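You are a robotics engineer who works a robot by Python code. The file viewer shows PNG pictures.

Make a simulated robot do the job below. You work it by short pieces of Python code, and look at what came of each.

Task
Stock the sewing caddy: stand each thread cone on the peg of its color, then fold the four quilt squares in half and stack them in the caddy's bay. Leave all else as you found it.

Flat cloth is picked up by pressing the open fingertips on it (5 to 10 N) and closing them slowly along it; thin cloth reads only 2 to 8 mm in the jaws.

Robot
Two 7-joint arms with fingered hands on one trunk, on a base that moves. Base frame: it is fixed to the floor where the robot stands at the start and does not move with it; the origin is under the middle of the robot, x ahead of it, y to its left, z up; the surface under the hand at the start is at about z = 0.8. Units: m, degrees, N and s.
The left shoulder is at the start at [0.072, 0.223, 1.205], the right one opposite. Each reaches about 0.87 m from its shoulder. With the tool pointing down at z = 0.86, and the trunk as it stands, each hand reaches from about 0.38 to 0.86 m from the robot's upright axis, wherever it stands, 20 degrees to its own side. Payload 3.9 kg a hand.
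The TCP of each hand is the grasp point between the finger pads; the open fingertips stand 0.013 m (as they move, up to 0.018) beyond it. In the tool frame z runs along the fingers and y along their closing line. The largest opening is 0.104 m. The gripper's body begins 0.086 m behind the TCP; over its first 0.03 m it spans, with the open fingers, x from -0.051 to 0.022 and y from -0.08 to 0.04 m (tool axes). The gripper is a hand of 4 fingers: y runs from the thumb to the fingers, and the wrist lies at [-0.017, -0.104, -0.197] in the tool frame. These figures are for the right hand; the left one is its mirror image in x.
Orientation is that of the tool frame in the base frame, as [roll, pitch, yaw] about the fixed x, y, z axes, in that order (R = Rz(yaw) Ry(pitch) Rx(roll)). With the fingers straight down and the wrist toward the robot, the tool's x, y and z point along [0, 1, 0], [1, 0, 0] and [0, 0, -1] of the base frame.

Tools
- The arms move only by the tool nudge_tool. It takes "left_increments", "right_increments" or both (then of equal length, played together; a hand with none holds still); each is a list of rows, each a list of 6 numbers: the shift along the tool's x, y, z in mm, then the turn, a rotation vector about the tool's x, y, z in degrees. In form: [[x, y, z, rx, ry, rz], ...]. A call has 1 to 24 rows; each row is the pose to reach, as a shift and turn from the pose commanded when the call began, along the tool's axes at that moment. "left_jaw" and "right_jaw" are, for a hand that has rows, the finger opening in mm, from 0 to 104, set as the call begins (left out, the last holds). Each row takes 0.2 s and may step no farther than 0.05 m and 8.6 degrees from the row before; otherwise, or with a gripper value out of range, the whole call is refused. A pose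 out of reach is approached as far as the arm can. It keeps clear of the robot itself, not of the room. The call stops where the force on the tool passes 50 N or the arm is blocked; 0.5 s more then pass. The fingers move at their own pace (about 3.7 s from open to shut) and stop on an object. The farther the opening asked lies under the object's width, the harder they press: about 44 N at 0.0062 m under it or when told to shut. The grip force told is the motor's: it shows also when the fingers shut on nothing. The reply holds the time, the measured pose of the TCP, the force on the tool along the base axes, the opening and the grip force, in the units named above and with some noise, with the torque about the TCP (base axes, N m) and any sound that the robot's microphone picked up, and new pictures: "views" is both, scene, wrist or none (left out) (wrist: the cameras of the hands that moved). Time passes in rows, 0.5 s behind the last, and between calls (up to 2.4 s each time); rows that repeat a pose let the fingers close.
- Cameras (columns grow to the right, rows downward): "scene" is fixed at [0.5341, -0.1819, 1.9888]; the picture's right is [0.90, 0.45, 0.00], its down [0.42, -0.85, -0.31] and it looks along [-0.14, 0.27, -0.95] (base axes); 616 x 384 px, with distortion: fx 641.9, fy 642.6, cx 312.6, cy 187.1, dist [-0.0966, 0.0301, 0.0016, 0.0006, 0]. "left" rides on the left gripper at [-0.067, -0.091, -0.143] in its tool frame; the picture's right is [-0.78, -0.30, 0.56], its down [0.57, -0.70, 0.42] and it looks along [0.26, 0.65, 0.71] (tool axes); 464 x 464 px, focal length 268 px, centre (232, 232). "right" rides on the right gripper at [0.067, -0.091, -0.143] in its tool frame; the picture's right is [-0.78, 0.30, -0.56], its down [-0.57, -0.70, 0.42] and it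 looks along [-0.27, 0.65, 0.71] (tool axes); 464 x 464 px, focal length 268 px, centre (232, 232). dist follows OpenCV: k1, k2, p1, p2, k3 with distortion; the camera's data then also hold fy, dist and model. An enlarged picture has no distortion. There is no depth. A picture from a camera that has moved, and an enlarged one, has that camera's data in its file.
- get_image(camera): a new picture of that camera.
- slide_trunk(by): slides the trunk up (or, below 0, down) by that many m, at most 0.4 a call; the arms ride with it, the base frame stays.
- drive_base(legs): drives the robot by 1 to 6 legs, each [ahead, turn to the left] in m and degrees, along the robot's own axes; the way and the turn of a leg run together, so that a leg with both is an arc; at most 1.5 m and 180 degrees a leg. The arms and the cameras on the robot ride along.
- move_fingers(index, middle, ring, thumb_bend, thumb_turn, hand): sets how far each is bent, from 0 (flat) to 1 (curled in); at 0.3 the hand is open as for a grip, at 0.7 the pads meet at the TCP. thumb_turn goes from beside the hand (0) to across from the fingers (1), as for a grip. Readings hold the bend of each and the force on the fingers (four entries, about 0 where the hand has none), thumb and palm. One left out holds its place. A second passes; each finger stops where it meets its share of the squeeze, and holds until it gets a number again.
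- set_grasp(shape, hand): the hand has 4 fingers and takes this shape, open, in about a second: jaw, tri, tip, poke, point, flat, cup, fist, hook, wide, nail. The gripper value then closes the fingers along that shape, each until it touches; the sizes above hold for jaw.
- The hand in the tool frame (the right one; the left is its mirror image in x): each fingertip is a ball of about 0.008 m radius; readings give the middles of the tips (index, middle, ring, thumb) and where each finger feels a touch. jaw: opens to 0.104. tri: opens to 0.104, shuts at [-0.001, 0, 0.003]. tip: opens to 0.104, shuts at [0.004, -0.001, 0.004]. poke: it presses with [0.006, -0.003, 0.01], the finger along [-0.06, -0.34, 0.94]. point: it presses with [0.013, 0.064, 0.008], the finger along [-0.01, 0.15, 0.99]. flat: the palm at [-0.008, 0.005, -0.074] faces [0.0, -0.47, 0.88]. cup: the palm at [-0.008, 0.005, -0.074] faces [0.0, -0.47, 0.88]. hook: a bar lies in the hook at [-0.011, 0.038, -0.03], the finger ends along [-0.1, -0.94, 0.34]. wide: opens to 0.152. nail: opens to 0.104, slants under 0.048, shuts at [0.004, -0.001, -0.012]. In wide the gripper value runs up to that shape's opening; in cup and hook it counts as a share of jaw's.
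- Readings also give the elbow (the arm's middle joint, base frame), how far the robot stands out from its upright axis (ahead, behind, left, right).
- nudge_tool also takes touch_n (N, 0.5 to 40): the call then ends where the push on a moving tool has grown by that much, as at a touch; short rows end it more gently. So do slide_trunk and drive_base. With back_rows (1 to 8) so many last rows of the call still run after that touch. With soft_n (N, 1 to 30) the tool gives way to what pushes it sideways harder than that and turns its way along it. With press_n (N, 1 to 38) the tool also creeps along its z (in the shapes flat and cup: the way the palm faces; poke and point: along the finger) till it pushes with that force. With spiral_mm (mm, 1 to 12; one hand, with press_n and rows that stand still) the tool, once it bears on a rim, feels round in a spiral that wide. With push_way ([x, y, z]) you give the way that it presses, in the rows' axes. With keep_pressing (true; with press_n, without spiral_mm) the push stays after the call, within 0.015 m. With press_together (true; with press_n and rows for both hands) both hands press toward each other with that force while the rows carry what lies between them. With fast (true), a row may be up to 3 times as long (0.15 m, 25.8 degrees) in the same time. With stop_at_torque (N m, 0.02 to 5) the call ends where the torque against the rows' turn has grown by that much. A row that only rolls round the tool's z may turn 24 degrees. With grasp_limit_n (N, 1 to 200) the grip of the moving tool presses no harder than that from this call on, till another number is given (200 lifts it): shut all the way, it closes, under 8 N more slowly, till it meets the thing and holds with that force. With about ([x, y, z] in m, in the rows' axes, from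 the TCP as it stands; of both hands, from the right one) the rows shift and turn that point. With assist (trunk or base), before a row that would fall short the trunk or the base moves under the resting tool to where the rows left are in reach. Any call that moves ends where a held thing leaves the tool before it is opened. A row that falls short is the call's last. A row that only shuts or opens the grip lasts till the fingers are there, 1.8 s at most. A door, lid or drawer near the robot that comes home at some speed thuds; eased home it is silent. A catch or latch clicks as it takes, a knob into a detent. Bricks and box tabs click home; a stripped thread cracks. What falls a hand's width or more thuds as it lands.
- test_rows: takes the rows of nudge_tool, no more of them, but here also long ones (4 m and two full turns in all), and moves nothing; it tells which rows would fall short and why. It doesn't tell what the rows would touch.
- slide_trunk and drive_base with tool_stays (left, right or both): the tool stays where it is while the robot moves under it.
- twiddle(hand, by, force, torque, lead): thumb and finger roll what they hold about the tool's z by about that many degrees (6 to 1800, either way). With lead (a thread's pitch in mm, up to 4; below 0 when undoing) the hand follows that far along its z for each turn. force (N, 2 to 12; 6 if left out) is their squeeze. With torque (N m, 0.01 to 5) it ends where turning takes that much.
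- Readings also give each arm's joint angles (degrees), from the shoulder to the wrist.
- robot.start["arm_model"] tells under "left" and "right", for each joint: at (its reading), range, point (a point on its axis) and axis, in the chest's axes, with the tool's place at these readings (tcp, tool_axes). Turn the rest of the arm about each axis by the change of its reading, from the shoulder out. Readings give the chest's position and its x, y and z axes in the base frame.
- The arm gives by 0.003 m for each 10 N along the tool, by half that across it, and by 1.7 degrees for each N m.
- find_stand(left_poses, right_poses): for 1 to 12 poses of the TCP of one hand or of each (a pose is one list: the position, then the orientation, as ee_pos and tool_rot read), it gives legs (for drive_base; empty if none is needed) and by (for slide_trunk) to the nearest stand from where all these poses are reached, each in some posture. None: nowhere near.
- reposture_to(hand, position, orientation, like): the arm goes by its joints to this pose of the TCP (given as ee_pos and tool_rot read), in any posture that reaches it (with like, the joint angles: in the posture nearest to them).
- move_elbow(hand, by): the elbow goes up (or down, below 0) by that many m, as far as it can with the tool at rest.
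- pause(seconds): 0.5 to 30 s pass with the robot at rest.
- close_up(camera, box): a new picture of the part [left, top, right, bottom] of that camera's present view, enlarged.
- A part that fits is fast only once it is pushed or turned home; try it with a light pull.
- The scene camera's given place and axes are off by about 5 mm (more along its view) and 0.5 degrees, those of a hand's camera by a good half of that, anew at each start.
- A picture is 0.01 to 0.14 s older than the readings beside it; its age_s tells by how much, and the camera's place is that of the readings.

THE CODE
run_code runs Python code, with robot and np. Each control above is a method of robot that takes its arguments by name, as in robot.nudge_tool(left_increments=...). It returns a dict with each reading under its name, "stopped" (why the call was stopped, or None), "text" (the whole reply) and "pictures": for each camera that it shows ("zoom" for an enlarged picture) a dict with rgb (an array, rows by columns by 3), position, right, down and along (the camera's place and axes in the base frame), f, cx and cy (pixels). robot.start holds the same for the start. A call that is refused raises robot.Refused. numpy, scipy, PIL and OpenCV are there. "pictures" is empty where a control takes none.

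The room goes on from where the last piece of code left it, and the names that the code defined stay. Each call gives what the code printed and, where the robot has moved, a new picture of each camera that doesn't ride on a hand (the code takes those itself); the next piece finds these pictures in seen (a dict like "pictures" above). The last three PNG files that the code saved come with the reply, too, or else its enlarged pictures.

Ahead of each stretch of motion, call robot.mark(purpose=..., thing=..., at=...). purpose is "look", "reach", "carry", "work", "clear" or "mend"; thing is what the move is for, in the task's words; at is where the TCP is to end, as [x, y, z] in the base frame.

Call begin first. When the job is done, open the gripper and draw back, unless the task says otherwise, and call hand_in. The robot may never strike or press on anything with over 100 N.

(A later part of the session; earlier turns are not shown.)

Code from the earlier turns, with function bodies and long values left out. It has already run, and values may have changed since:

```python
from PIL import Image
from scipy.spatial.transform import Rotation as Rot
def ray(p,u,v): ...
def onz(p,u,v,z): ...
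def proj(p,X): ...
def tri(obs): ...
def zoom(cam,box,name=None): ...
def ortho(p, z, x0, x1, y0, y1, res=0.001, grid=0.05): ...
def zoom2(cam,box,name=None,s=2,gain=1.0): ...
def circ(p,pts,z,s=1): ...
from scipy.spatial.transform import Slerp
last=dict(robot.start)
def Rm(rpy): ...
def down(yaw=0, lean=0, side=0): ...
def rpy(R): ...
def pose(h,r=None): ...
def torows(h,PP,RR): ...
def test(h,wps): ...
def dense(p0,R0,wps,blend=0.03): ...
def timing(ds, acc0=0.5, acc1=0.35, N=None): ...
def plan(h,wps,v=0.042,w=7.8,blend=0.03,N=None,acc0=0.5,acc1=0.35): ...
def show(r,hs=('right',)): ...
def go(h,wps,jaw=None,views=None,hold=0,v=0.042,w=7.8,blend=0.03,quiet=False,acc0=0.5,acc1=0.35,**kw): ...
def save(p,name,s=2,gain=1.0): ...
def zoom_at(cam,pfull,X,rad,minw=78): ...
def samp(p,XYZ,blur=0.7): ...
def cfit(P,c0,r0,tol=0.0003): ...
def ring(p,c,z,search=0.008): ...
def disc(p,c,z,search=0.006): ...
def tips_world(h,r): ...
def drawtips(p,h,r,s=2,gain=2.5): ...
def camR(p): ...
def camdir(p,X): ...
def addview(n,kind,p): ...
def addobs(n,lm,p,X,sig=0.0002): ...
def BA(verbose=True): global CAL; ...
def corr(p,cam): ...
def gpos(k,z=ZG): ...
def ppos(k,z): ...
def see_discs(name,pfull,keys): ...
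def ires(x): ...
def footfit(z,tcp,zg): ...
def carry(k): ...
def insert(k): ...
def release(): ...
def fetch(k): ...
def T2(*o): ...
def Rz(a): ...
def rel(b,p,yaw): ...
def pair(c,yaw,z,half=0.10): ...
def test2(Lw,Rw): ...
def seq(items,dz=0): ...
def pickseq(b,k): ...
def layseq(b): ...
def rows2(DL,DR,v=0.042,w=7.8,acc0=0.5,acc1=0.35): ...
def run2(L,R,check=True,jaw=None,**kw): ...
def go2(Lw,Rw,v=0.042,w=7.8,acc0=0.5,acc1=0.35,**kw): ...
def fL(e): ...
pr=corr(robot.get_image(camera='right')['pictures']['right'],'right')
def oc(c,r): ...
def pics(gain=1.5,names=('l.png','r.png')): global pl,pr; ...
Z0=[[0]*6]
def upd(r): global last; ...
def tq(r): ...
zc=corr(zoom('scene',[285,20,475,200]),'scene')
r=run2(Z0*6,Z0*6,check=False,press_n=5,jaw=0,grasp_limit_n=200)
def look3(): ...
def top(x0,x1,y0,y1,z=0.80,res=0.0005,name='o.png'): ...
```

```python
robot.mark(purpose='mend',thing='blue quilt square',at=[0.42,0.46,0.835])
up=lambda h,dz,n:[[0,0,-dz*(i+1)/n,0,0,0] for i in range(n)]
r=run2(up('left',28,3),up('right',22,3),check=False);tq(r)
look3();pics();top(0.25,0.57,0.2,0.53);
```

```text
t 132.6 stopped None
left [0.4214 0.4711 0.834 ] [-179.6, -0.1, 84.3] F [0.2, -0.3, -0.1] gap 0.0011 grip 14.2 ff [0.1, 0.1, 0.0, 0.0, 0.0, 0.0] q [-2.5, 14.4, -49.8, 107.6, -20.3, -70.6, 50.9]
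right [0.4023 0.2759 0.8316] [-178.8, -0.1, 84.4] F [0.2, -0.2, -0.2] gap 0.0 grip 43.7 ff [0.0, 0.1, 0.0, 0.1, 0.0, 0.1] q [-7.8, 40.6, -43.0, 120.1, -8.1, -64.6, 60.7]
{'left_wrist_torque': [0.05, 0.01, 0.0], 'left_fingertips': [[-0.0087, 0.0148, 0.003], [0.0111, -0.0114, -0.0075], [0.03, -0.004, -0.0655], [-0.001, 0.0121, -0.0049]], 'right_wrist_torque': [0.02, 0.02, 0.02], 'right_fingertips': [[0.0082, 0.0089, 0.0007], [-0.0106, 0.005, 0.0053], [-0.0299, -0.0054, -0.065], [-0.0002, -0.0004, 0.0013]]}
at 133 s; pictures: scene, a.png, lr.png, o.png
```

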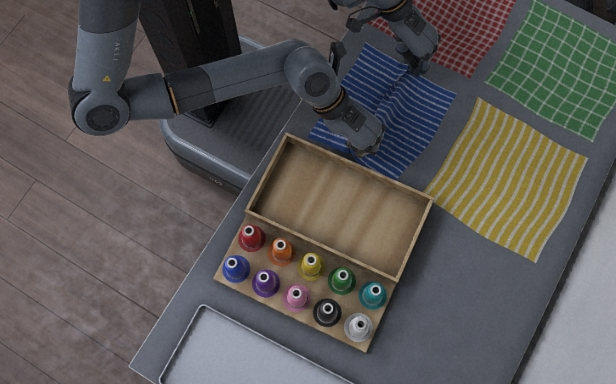

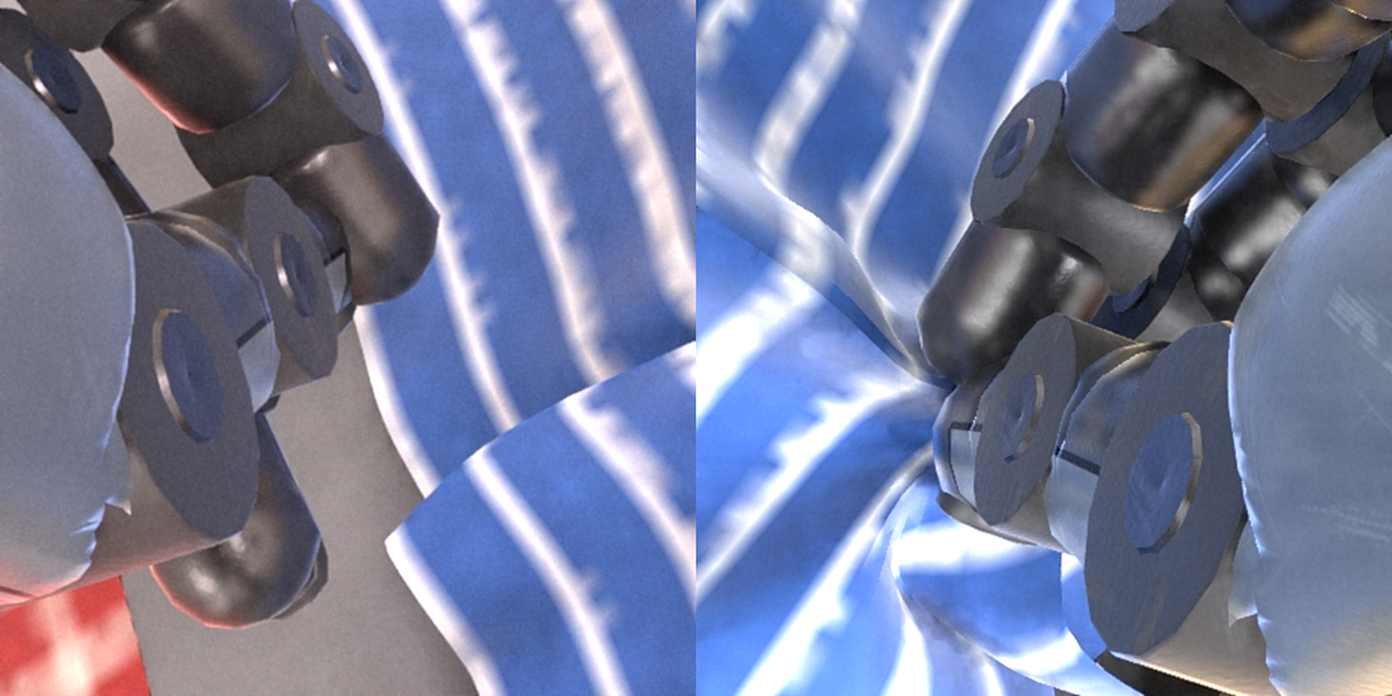

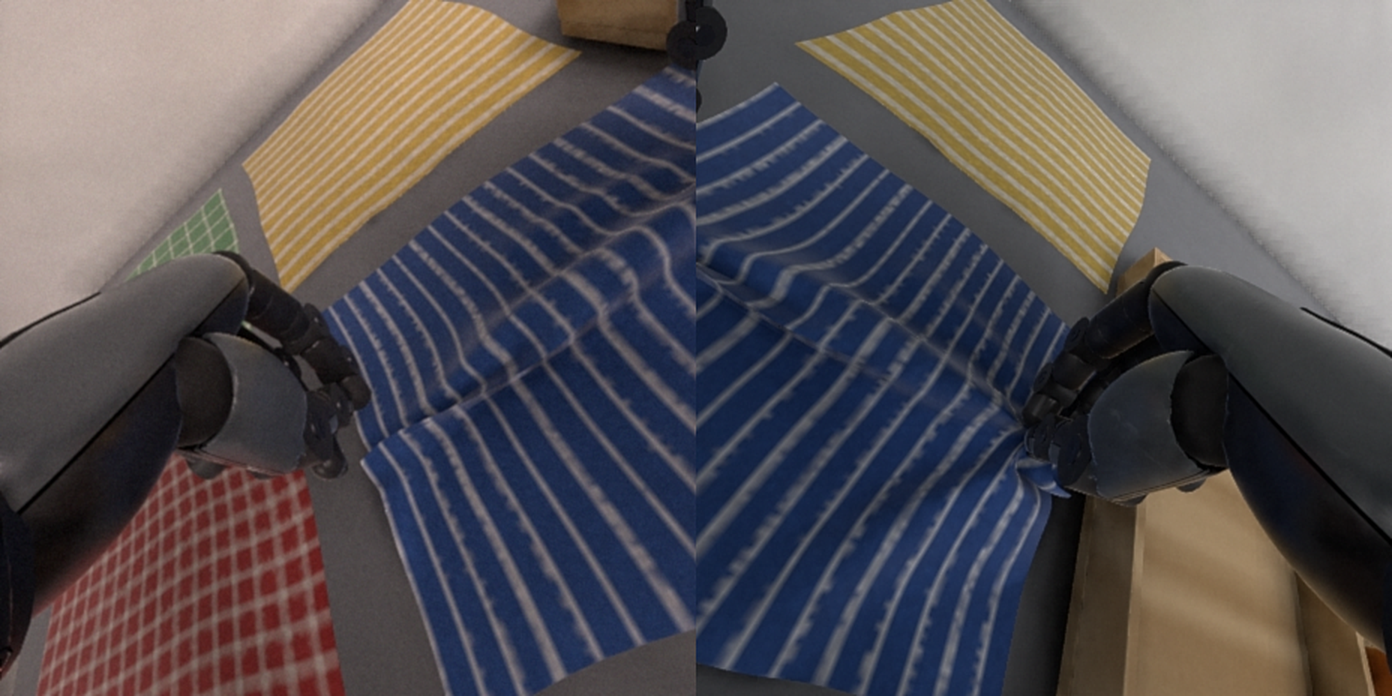

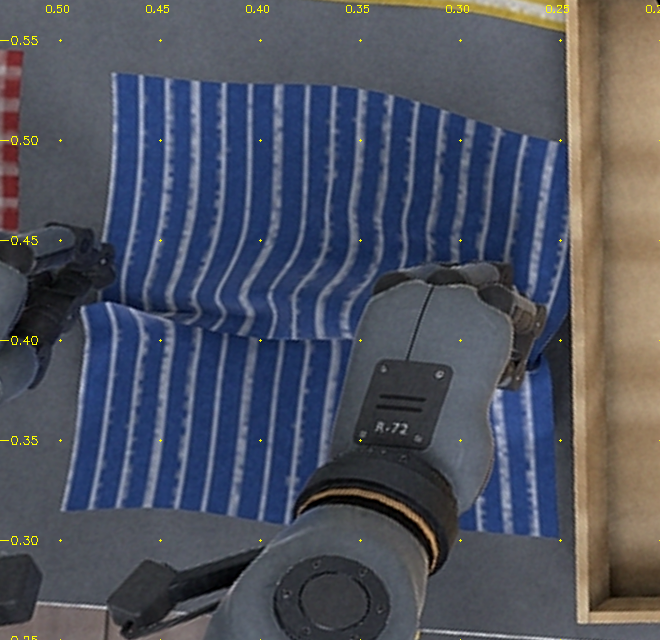

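```python
Rq=down(-16,-0.5);Lp=np.array([0.423,0.446,0.816])
wps=[(np.array([0.422,0.466,0.848]),down(-9,-0.5),0.01),(Lp+[0,0.002,0.032],Rq,0.01),(Lp,Rq)]
P,RR=plan('left',wps,v=0.011,w=3);rows=torows('left',P,RR);print(len(rows),robot.test_rows(left_increments=rows)['text'].split('\n')[0])
r=upd(robot.nudge_tool(left_increments=rows,left_jaw=46));show(r,('left',))
r=upd(robot.nudge_tool(left_increments=Z0*4,press_n=5.5));show(r,('left',));tq(r)
pics();top(0.25,0.57,0.2,0.53);
```

```text
8 every row is in reach
t 134.5 stopped None
left [0.4223 0.4463 0.8161] [-179.2, -0.1, 74.4] F [0.3, -0.5, 0.1] gap 0.0466 grip 0.1 ff [0.0, 0.0, 0.0, 0.0, 0.0, 0.1] q [0.5, 14.9, -51.7, 103.9, -15.1, -65.2, 44.6]
t 135.9 stopped None
left [0.4231 0.4461 0.8103] [-179.7, 0.0, 74.2] F [0.1, 2.6, 6.7] gap 0.0462 grip 0.1 ff [0.0, 0.0, 0.1, 0.0, 0.0, 0.0] q [0.4, 14.9, -51.7, 102.7, -15.5, -63.5, 45.0]
{'left_wrist_torque': [0.01, -0.22, 0.09], 'left_fingertips': [[-0.0099, 0.0298, 0.0036], [0.0114, 0.0303, 0.0035], [0.0303, -0.0072, -0.0547], [-0.0004, -0.0322, 0.0031]], 'right_wrist_torque': [0.02, 0.03, 0.03], 'right_fingertips': [[0.0082, 0.0089, 0.0007], [-0.0106, 0.005, 0.0053], [-0.0299, -0.0054, -0.065], [-0.0002, -0.0004, 0.0013]]}
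at 136 s; pictures: scene, lr.png, o.png
```

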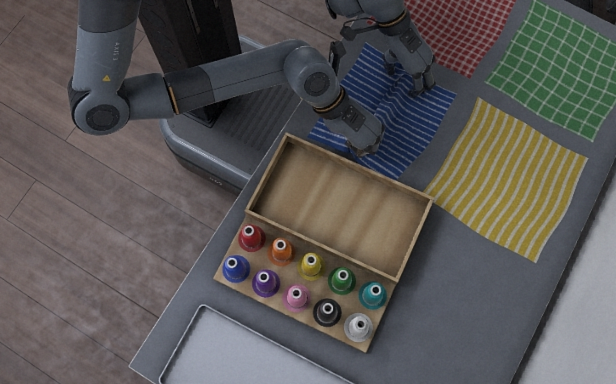

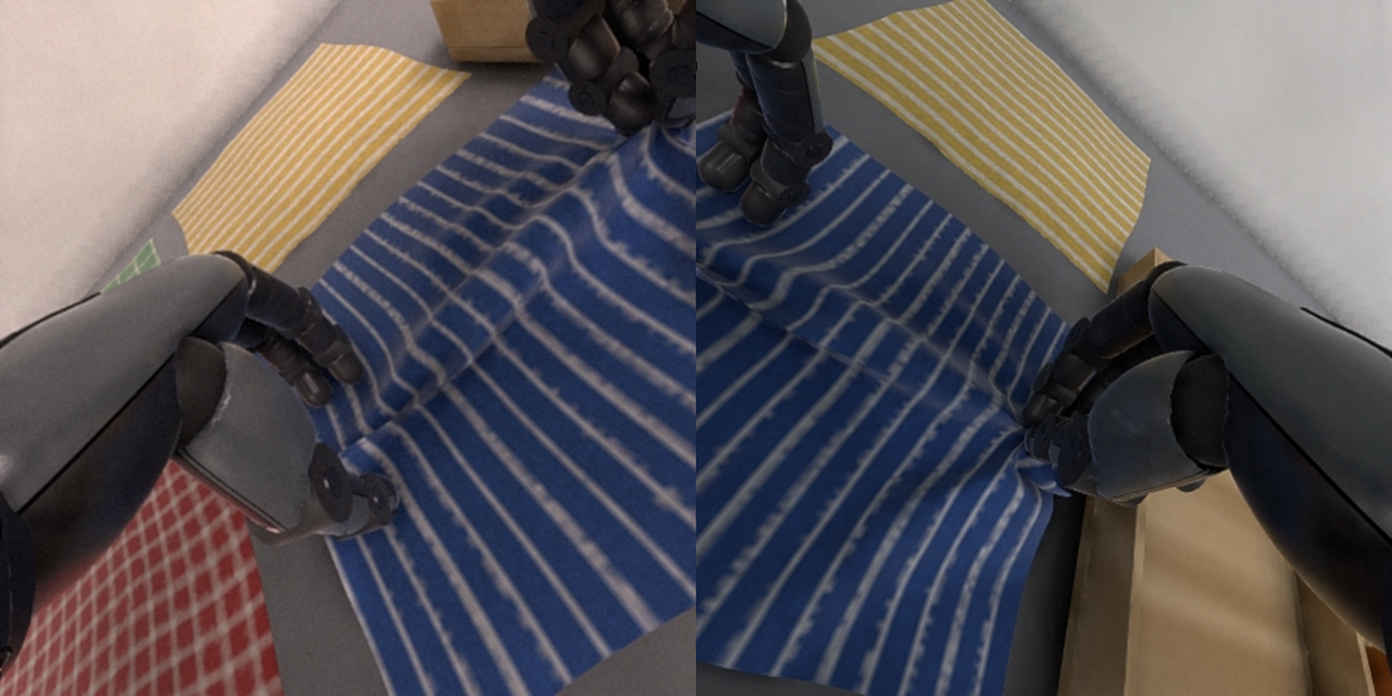

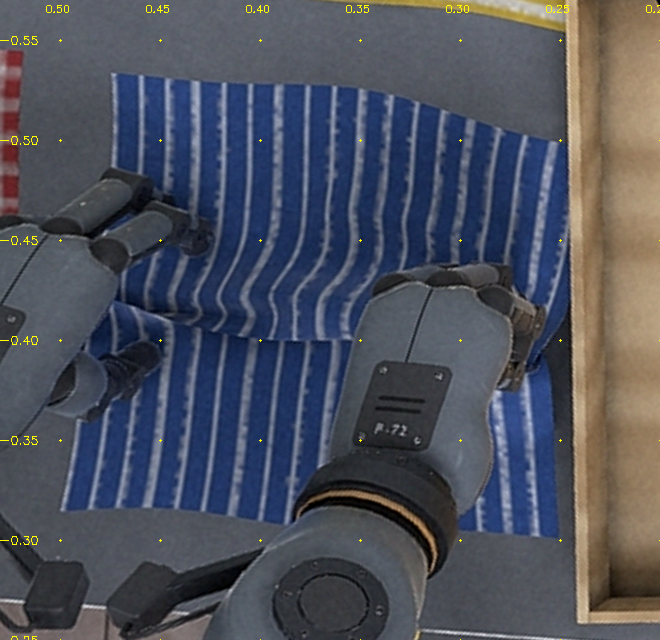

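```python
r=upd(robot.nudge_tool(left_increments=[[0,0,0,-0.5,0,0]]*9,press_n=5,left_jaw=0));show(r,('left',));tq(r)
look3();pics();top(0.25,0.57,0.2,0.53);
```

```text
t 138.2 stopped None
left [0.4237 0.4448 0.8118] [179.9, 0.3, 74.1] F [1.3, -1.8, 5.9] gap 0.0 grip 37.6 ff [0.0, 0.1, 0.0, 0.1, 0.0, 0.1] q [0.2, 15.1, -51.7, 103.0, -15.6, -63.0, 45.0]
{'left_wrist_torque': [0.09, -0.03, 0.0], 'left_fingertips': [[-0.007, 0.0045, 0.0054], [0.012, 0.0032, 0.0046], [0.0303, -0.0072, -0.0547], [-0.0001, -0.0096, 0.0038]], 'right_wrist_torque': [0.03, -0.01, 0.02], 'right_fingertips': [[0.0082, 0.0089, 0.0007], [-0.0106, 0.005, 0.0053], [-0.0299, -0.0054, -0.065], [-0.0002, -0.0004, 0.0013]]}
at 140 s; pictures: scene, a.png, lr.png, o.png
```

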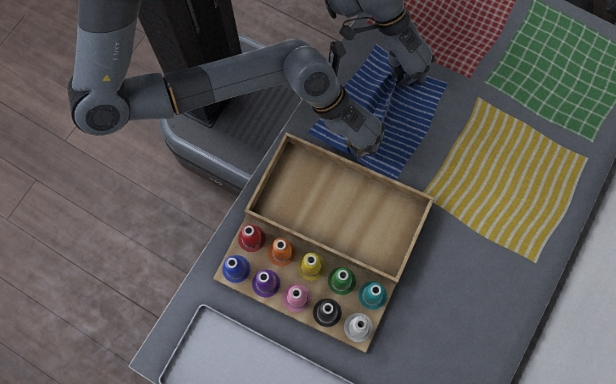

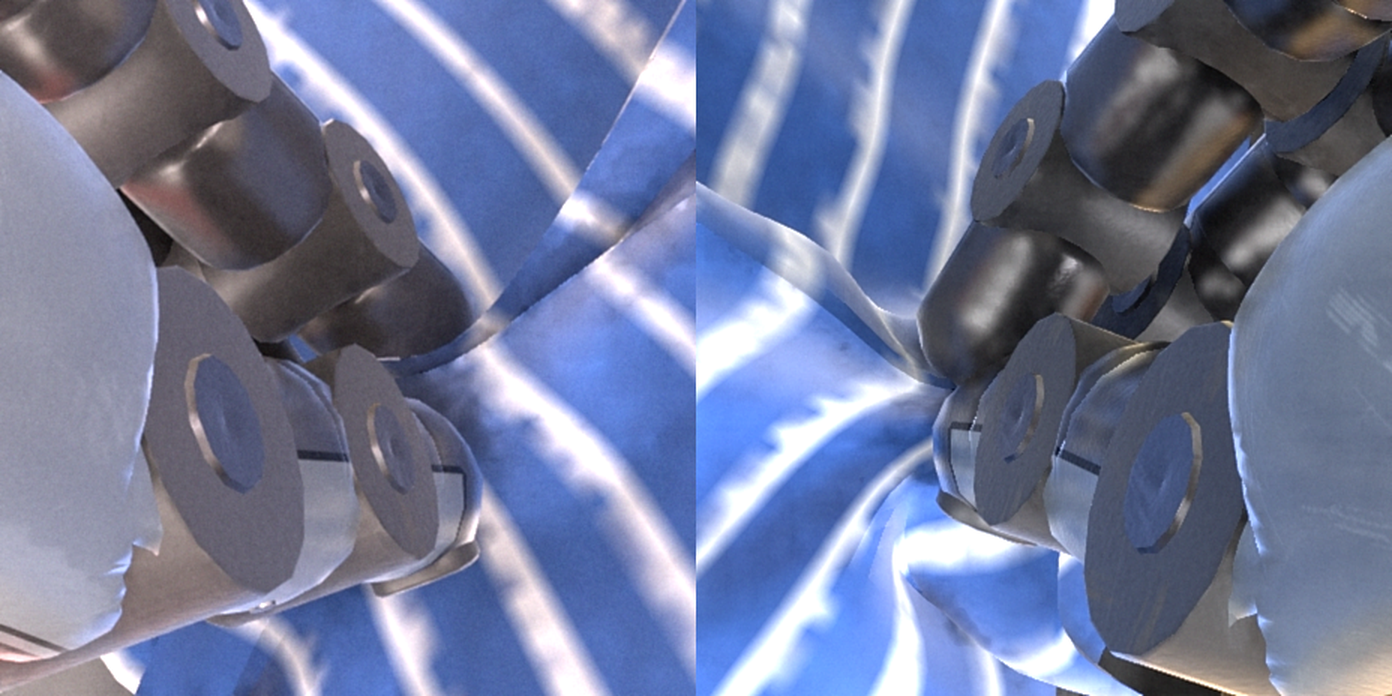

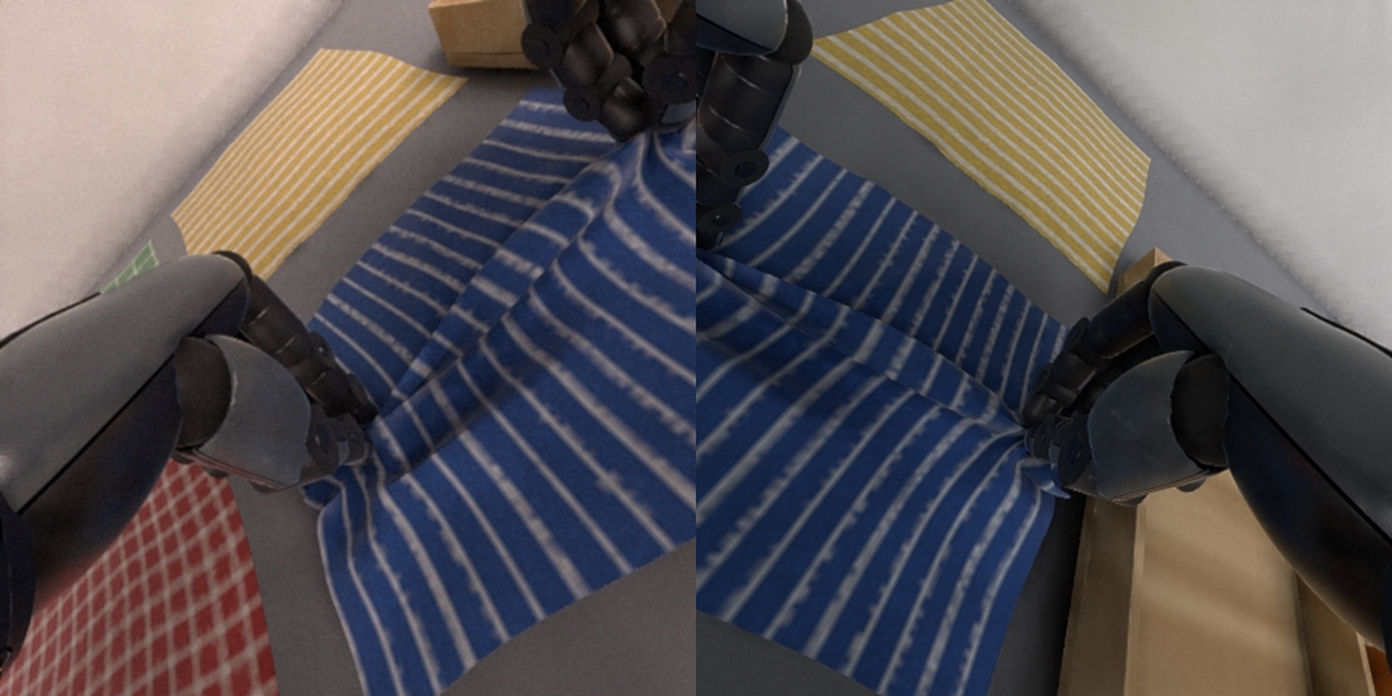

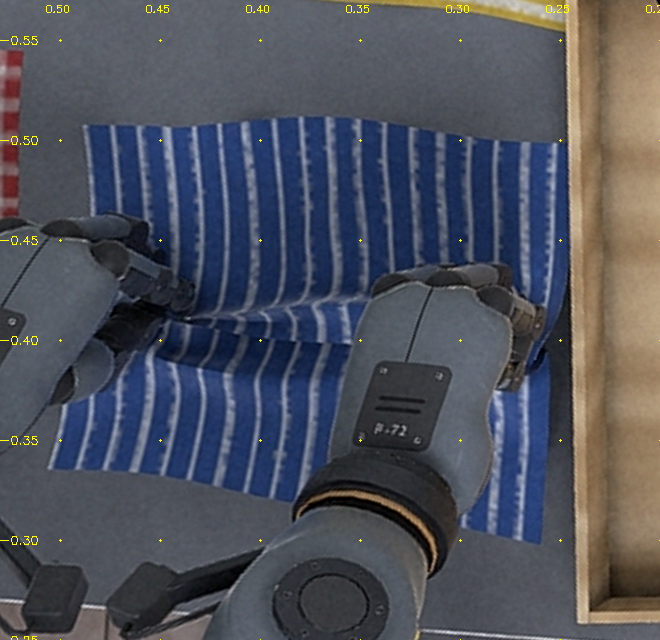

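```python
robot.mark(purpose='work',thing='blue quilt square',at=[0.402,0.274,0.93])
pl_,Rl_=pose('left');pr_,Rr_=pose('right')
r=go2([(np.array([0.4237,0.447,0.93]),down(-14))],[(np.array([0.402,0.274,0.93]),down(-5.5))],v=0.02);tq(r)
pics();zoom2('scene',[285,0,475,190],'z.png',gain=1.4);
```

```text
t 141.8 stopped None
left [0.4224 0.4467 0.9272] [-179.8, -0.3, 76.3] F [-0.4, -4.0, -0.3] gap 0.0 grip 44.7 ff [0.0, 0.0, 0.0, 0.1, 0.0, 0.0] q [3.1, 11.9, -49.4, 118.9, -13.7, -83.5, 39.6]
right [0.4018 0.2751 0.931 ] [-179.9, 0.2, 84.9] F [0.3, 3.1, -0.3] gap 0.0 grip 43.9 ff [0.1, 0.0, 0.1, 0.0, 0.0, 0.0] q [-5.7, 44.0, -38.1, 135.6, -1.2, -78.5, 56.8]
{'left_wrist_torque': [0.01, 0.01, 0.05], 'left_fingertips': [[-0.0064, 0.0027, 0.0044], [0.0113, 0.0022, 0.0039], [0.0306, -0.0051, -0.0635], [0.0023, -0.0061, 0.0031]], 'right_wrist_torque': [0.05, 0.01, 0.04], 'right_fingertips': [[0.0082, 0.0089, 0.0007], [-0.011, 0.0039, 0.0053], [-0.0299, -0.0054, -0.065], [-0.0002, -0.0004, 0.0013]]}
at 142 s; pictures: scene, lr.png, z.png
```

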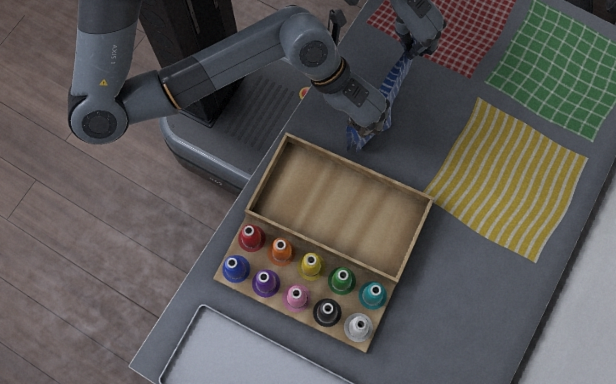

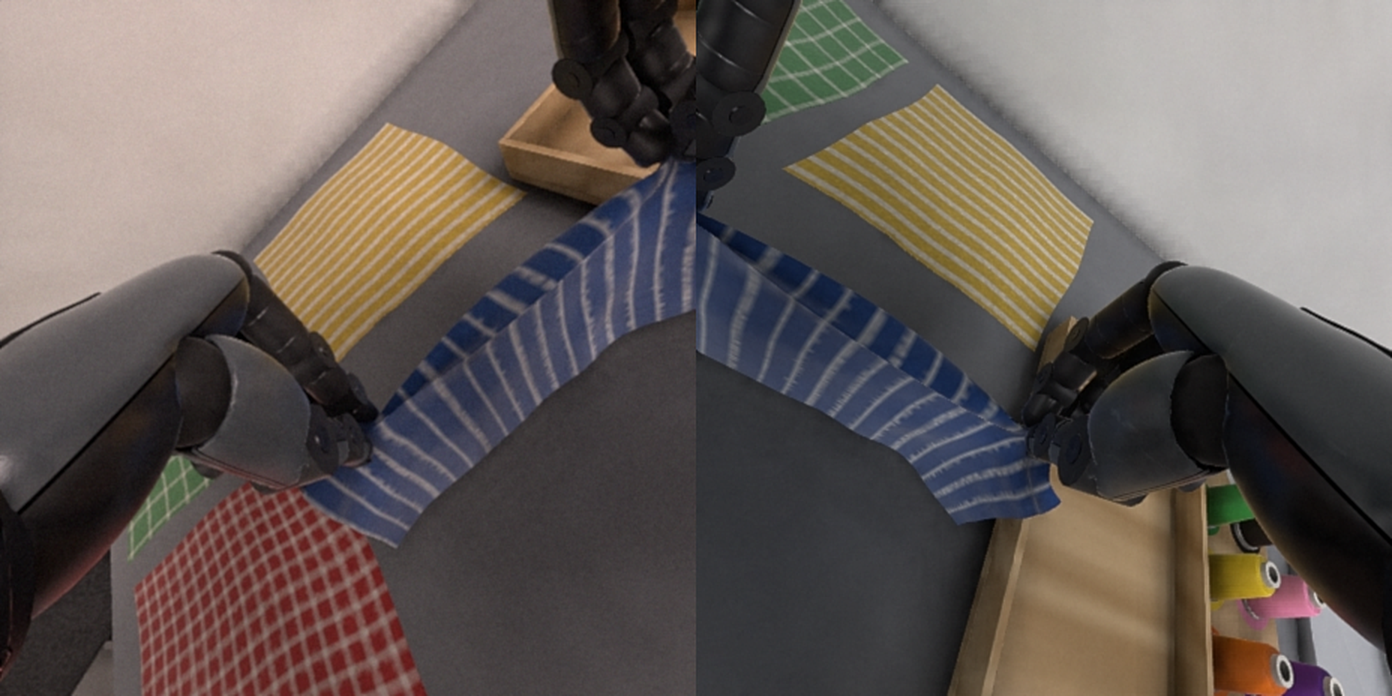

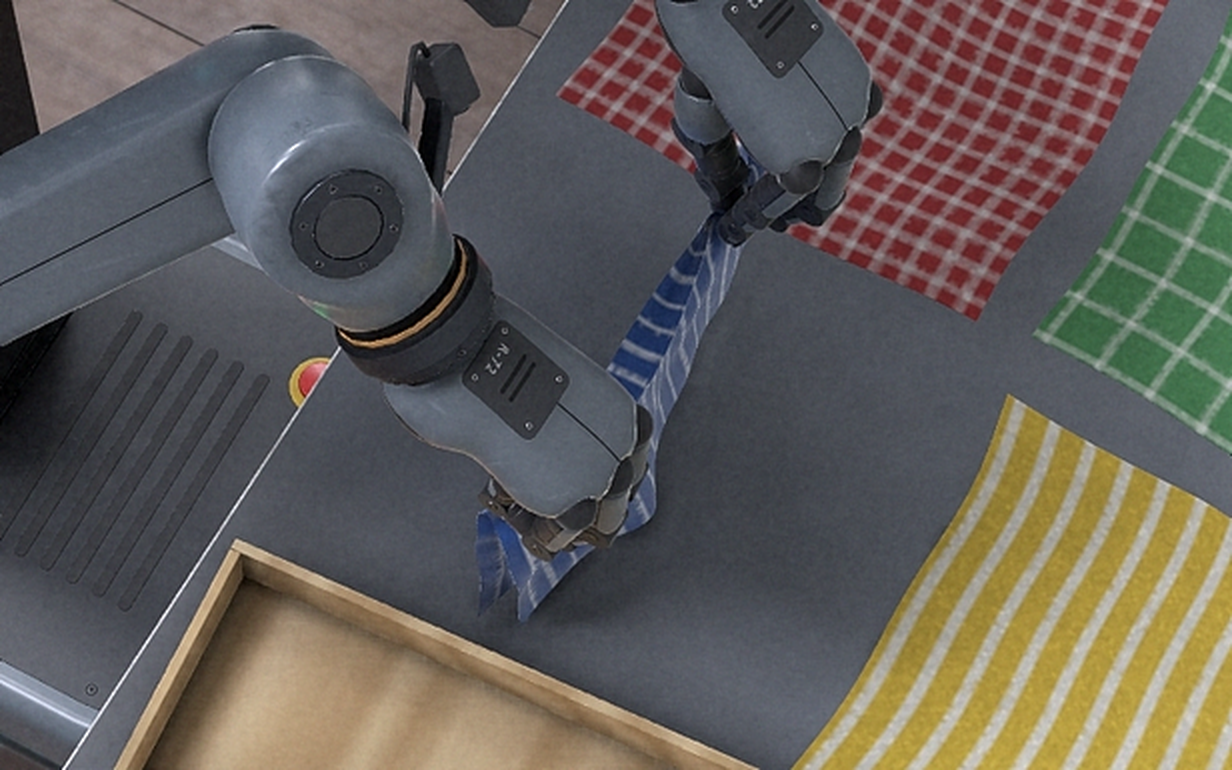

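```python
zs=corr(zoom('scene',[285,0,475,190]),'scene')
print('right bottom near',tri([(pr,(957-696)/1.5,522/1.5),(zs,478/2,616/2)]),tri([(pr,(957-696)/1.5,522/1.5),(zs,522/2,622/2)]))
zoom2('left',[364,60,464,200],'a.png',gain=2.5);zoom2('right',[150,250,270,370],'b.png',gain=2.5);zoom2('left',[180,260,300,380],'c.png',gain=2.5)
def base(): return last['robot x, y, heading']
def tocur(b,p,R):
    # pose as it would be seen from stand b, expressed for the present stand
    c=base();q=Rz(c[2]-b[2]);return q.apply(np.array(p)-[b[0],b[1],0])+[c[0],c[1],0],q*R
def hands(c,yaw,z,half,toeL=0,toeR=0,lean=0):
    l,r=pair(c,yaw,z,half);Q=Rz(yaw)*Rot.from_euler('y',-lean,degrees=True)*Rz(-yaw)
    return (l,Q*down(yaw-toeL)),(r,Q*down(yaw+toeR))
def tseq(items,half=0.085,toeL=7,toeR=1):
    Lw=[];Rw=[]
    for b,c,yaw,z,lean in items:
        l,r=hands(c,yaw,z,half,toeL,toeR,lean);Lw.append(tocur(b,*l));Rw.append(tocur(b,*r))
    return test2(Lw,Rw)
b0=base()
for hd in (-15,-20,-25,-30,-35,-40):
    b=(b0[0],b0[1],hd)
    print(hd,'A',tseq([(b,(0.412,0.361),-7,0.93,0),(b,(0.425,0.33),-50,0.93,0),(b,(0.425,0.27),-89,0.925,0),(b,(0.425,0.17),-89,0.88,0),(b,(0.425,0.11),-89,0.83,0),(b,(0.425,0.11),-89,0.93,0)]))
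    print(hd,'B',tseq([(b,(0.412,0.361),-7,0.93,0),(b,(0.425,0.28),-50,0.97,0),(b,(0.425,0.16),-89,0.96,0),(b,(0.425,0.085),-89,0.92,0),(b,(0.425,0.175),-89,0.85,40),(b,(0.425,0.22),-89,0.90,40)]))
```

```text
right bottom near (array([0.3872, 0.2566, 0.8044]), [np.float64(0.0010028148549555437), np.float64(0.0010028148549553117)]) (array([0.398 , 0.2597, 0.8008]), [np.float64(0.009811178221210387), np.float64(0.009811178221210368)])
-15 A left hand would fall short: row 5, 6 (row 5: the arm is stretched; short by 0.022 m and 0.0 degrees; another posture of the arm reaches the last pose; with assist the rob | right hand would fall short: row 3 (row 3: the arm would meet the robot's body; short by 0.002 m and 3.0 degrees; another posture of the arm reaches the last pose; with a
-15 B every row is in reach
-20 A every row is in reach
-20 B every row is in reach
-25 A every row is in reach
-25 B right hand would fall short: row 6 (row 6: the arm would meet the robot's body; short by 0.004 m and 0.0 degrees; the last pose is in reach with the trunk moved by -0.3 m
-30 A every row is in reach
-30 B right hand would fall short: row 6 (row 6: the arm would meet the robot's body; short by 0.024 m and 0.0 degrees; the last pose is in reach with the trunk moved by -0.3 m
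-35 A every row is in reach
-35 B right hand would fall short: row 6 (row 6: the arm would meet the robot's body; short by 0.051 m and 0.0 degrees; the last pose is in reach with the trunk moved by -0.35 
-40 A every row is in reach
-40 B right hand would fall short: row 6 (row 6: the arm would meet the robot's body; short by 0.031 m and 0.0 degrees; the last pose is in reach with the trunk moved by -0.35
at 147 s; pictures: scene, a.png, b.png, c.png
```

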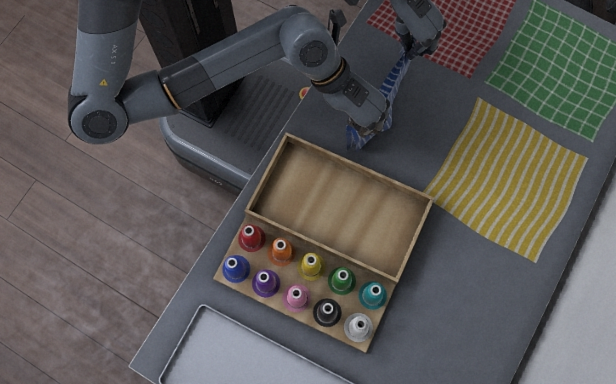

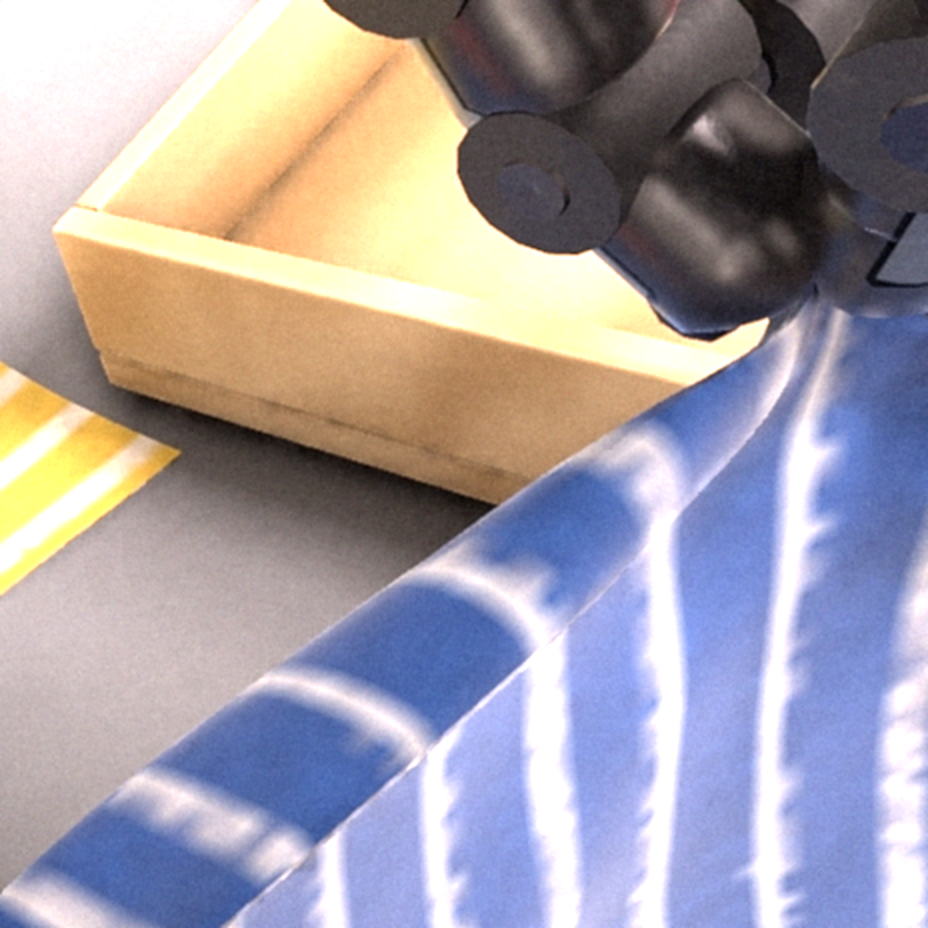

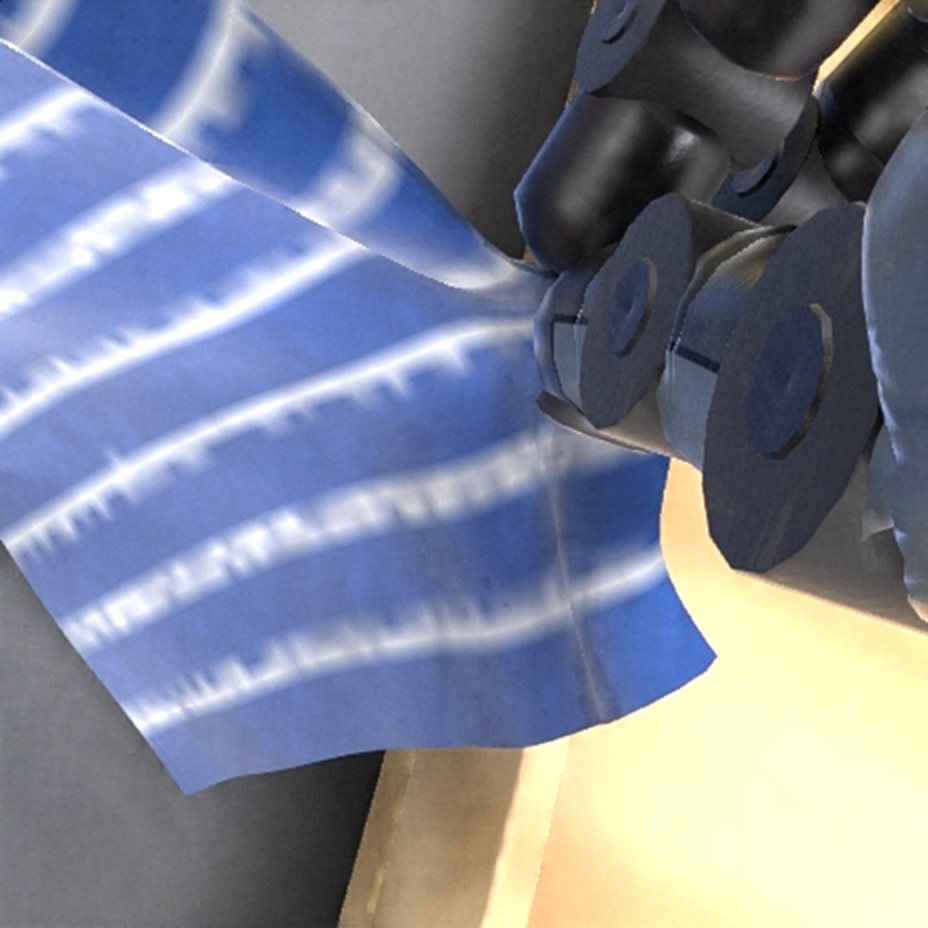

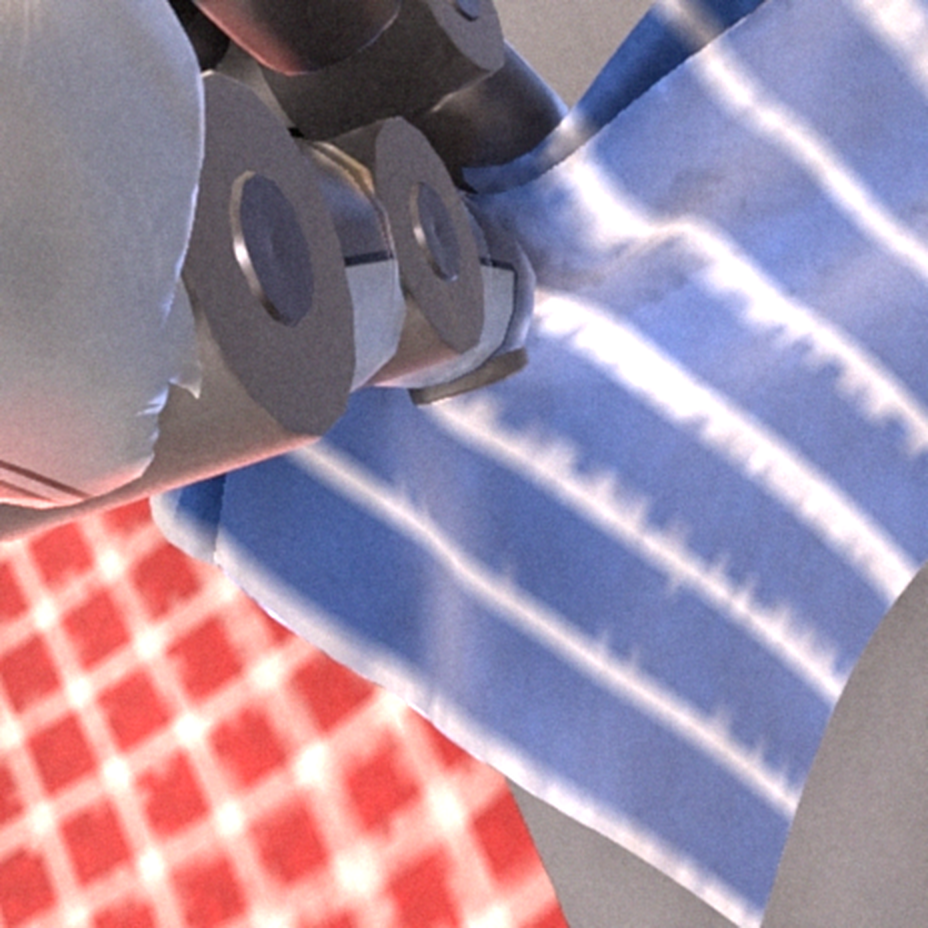

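```python
def pairpose():
    (l,Rl),(r,Rr)=pose('left'),pose('right');d=l-r;yaw=np.degrees(np.arctan2(-d[0],d[1]))
    return (l+r)/2,yaw,np.linalg.norm(d[:2])/2
def pairdense(wps,half,toeL,toeR,dzL=0):
    c0,y0,h0=pairpose();C,Q=dense(c0,Rz(y0),[(np.array(w[0],float),Rz(w[1]))+tuple(w[2:]) for w in wps],0.05)
    u=np.clip(np.arange(len(C))/120,0,1);out=[]
    for h,s,toe,dz in (('left',1,-toeL,dzL),('right',-1,toeR,0)):
        p,R=pose(h);o0=Rz(-y0).apply(p-c0);o1=np.array([0,s*half,dz]);Rr_=Slerp([0,1],Rot.concatenate([Rz(-y0)*R,down(toe)]))(u)
        out.append((C+Q.apply(o0+(o1-o0)*u[:,None]),Q*Rr_))
    return out
def gopair(wps,half,toeL,toeR,v=0.03,w=6.5,acc0=0.35,acc1=0.3,dzL=0,**kw):
    L,R=rows2(*pairdense(wps,half,toeL,toeR,dzL),v,w,acc0,acc1);print('rows',len(L));return run2(L,R,**kw)
print(pairpose())
robot.mark(purpose='carry',thing='blue quilt square',at=[0.335,0.087,0.85])
r=gopair([((0.42,0.36,0.94),-42)],0.0845,7,2);tq(r)
r=upd(robot.drive_base(legs=[[0,-24]],tool_stays='both'));show(r,('left','right'));print(base(),pairpose())
pics()
```

```text
(array([0.4121, 0.3609, 0.9291]), np.float64(-6.8454066117427015), np.float64(0.08641602860580899))
rows 8
t 149.1 stopped None
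left [0.4769 0.4239 0.9389] [-179.9, 0.3, 40.9] F [-0.1, -0.8, 0.1] gap 0.0 grip 43.9 ff [0.0, 0.1, 0.1, 0.0, 0.0, 0.0] q [18.5, 18.8, -41.7, 113.3, 23.4, -74.9, 8.0]
right [0.3634 0.2972 0.9392] [179.9, 0.1, 49.7] F [0.4, 0.0, -0.1] gap 0.0 grip 44.0 ff [0.1, 0.0, 0.0, 0.1, 0.0, 0.0] q [-4.9, 25.9, -47.7, 131.9, -24.7, -106.4, 80.7]
{'left_wrist_torque': [0.09, 0.05, 0.03], 'left_fingertips': [[-0.0064, 0.0027, 0.0044], [0.0113, 0.0022, 0.0039], [0.0306, -0.0051, -0.0635], [0.0038, -0.0067, 0.0026]], 'right_wrist_torque': [0.03, 0.01, 0.04], 'right_fingertips': [[0.0082, 0.0089, 0.0007], [-0.0109, 0.0044, 0.0045], [-0.0299, -0.0054, -0.065], [0.0, 0.0008, 0.0013]]}
t 153.4 stopped None
left [0.4771 0.4244 0.939 ] [179.9, 0.4, 40.9] F [-1.0, -1.4, -0.1] gap 0.0 grip 43.5 ff [0.0, 0.0, 0.1, 0.0, 0.0, 0.0] q [-6.7, 33.0, -20.8, 131.5, 21.7, -73.0, 13.2]
right [0.3637 0.2976 0.9394] [180.0, -0.2, 49.7] F [0.8, 0.8, -0.3] gap 0.0 grip 44.1 ff [0.0, 0.0, 0.0, 0.1, 0.0, 0.1] q [12.3, 11.6, -61.3, 115.7, -20.8, -102.6, 73.6]
[-0.0129, 0.4615, -25.9] (array([0.4204, 0.361 , 0.9392]), np.float64(-41.80695895587989), np.float64(0.08505557007039576))
at 154 s; pictures: scene, lr.png
```

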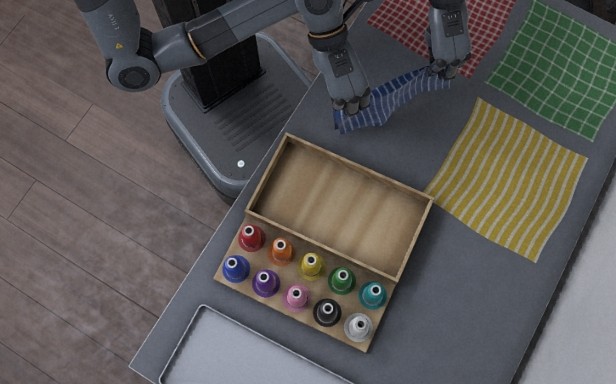

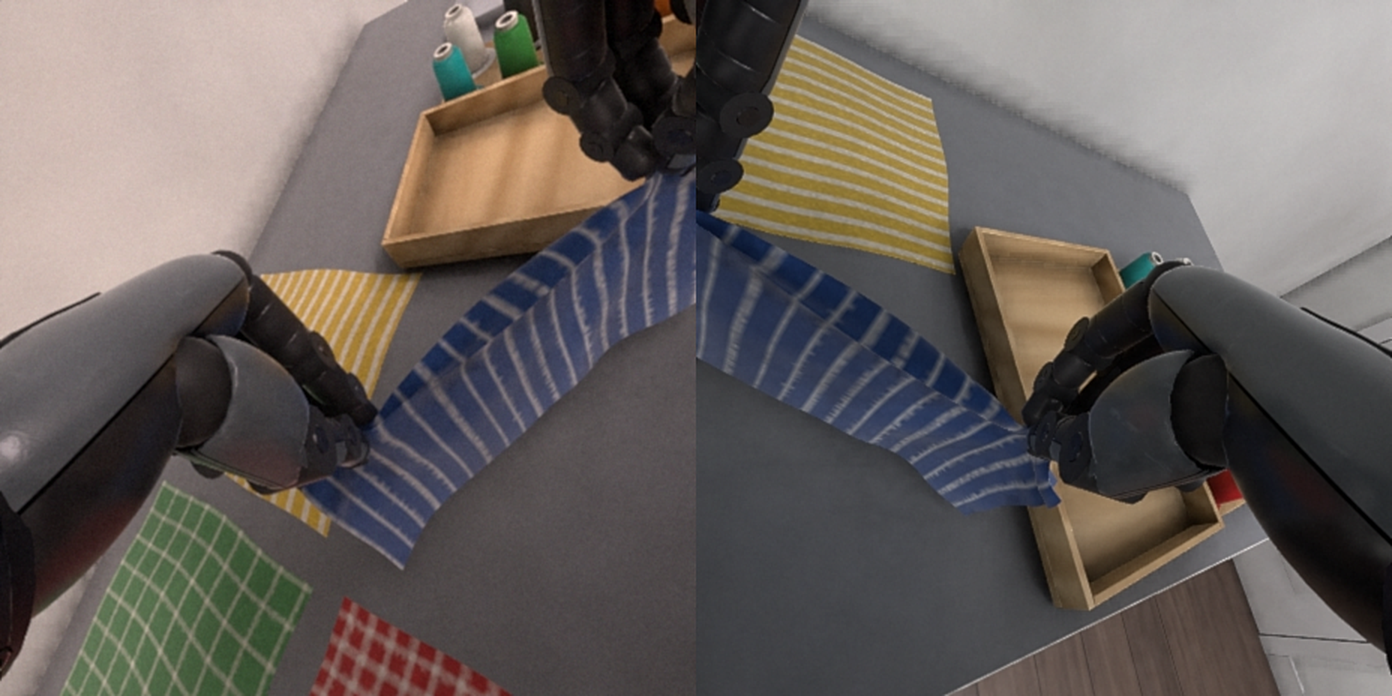

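```python
r=gopair([((0.42,0.285,0.935),-82),((0.42,0.22,0.92),-89.2),((0.42,0.14,0.872),-89.2),((0.42,0.088,0.853),-89.2)],0.0845,7,2,v=0.022,w=6.5);tq(r)
pics();top(0.24,0.61,0.0,0.30,0.82,0.0004);
```

```text
rows 19
t 158.9 stopped None
left [0.5039 0.0881 0.8534] [-179.9, 0.0, -6.1] F [-0.1, -0.2, 0.1] gap 0.0 grip 43.7 ff [0.0, 0.1, 0.0, 0.0, 0.0, 0.0] q [53.4, 1.9, -46.0, 47.5, 60.1, -51.9, -33.9]
right [0.3362 0.0867 0.853 ] [180.0, 0.0, 3.1] F [-0.1, -0.4, -0.2] gap 0.0 grip 29.3 ff [0.1, 0.0, 0.1, 0.0, 0.1, 0.0] q [3.5, 10.4, -34.4, 99.7, -26.7, -99.7, 92.1]
{'left_wrist_torque': [0.07, -0.01, 0.01], 'left_fingertips': [[-0.0073, 0.0008, 0.0032], [0.0108, 0.0054, 0.0049], [0.0306, -0.0051, -0.0635], [0.0054, -0.0066, 0.0015]], 'right_wrist_torque': [0.03, -0.02, 0.02], 'right_fingertips': [[0.0072, 0.0043, 0.0048], [-0.0111, 0.003, 0.003], [-0.0298, -0.0074, -0.0543], [0.0002, -0.0055, 0.0032]]}
at 159 s; pictures: scene, lr.png, o.png
```

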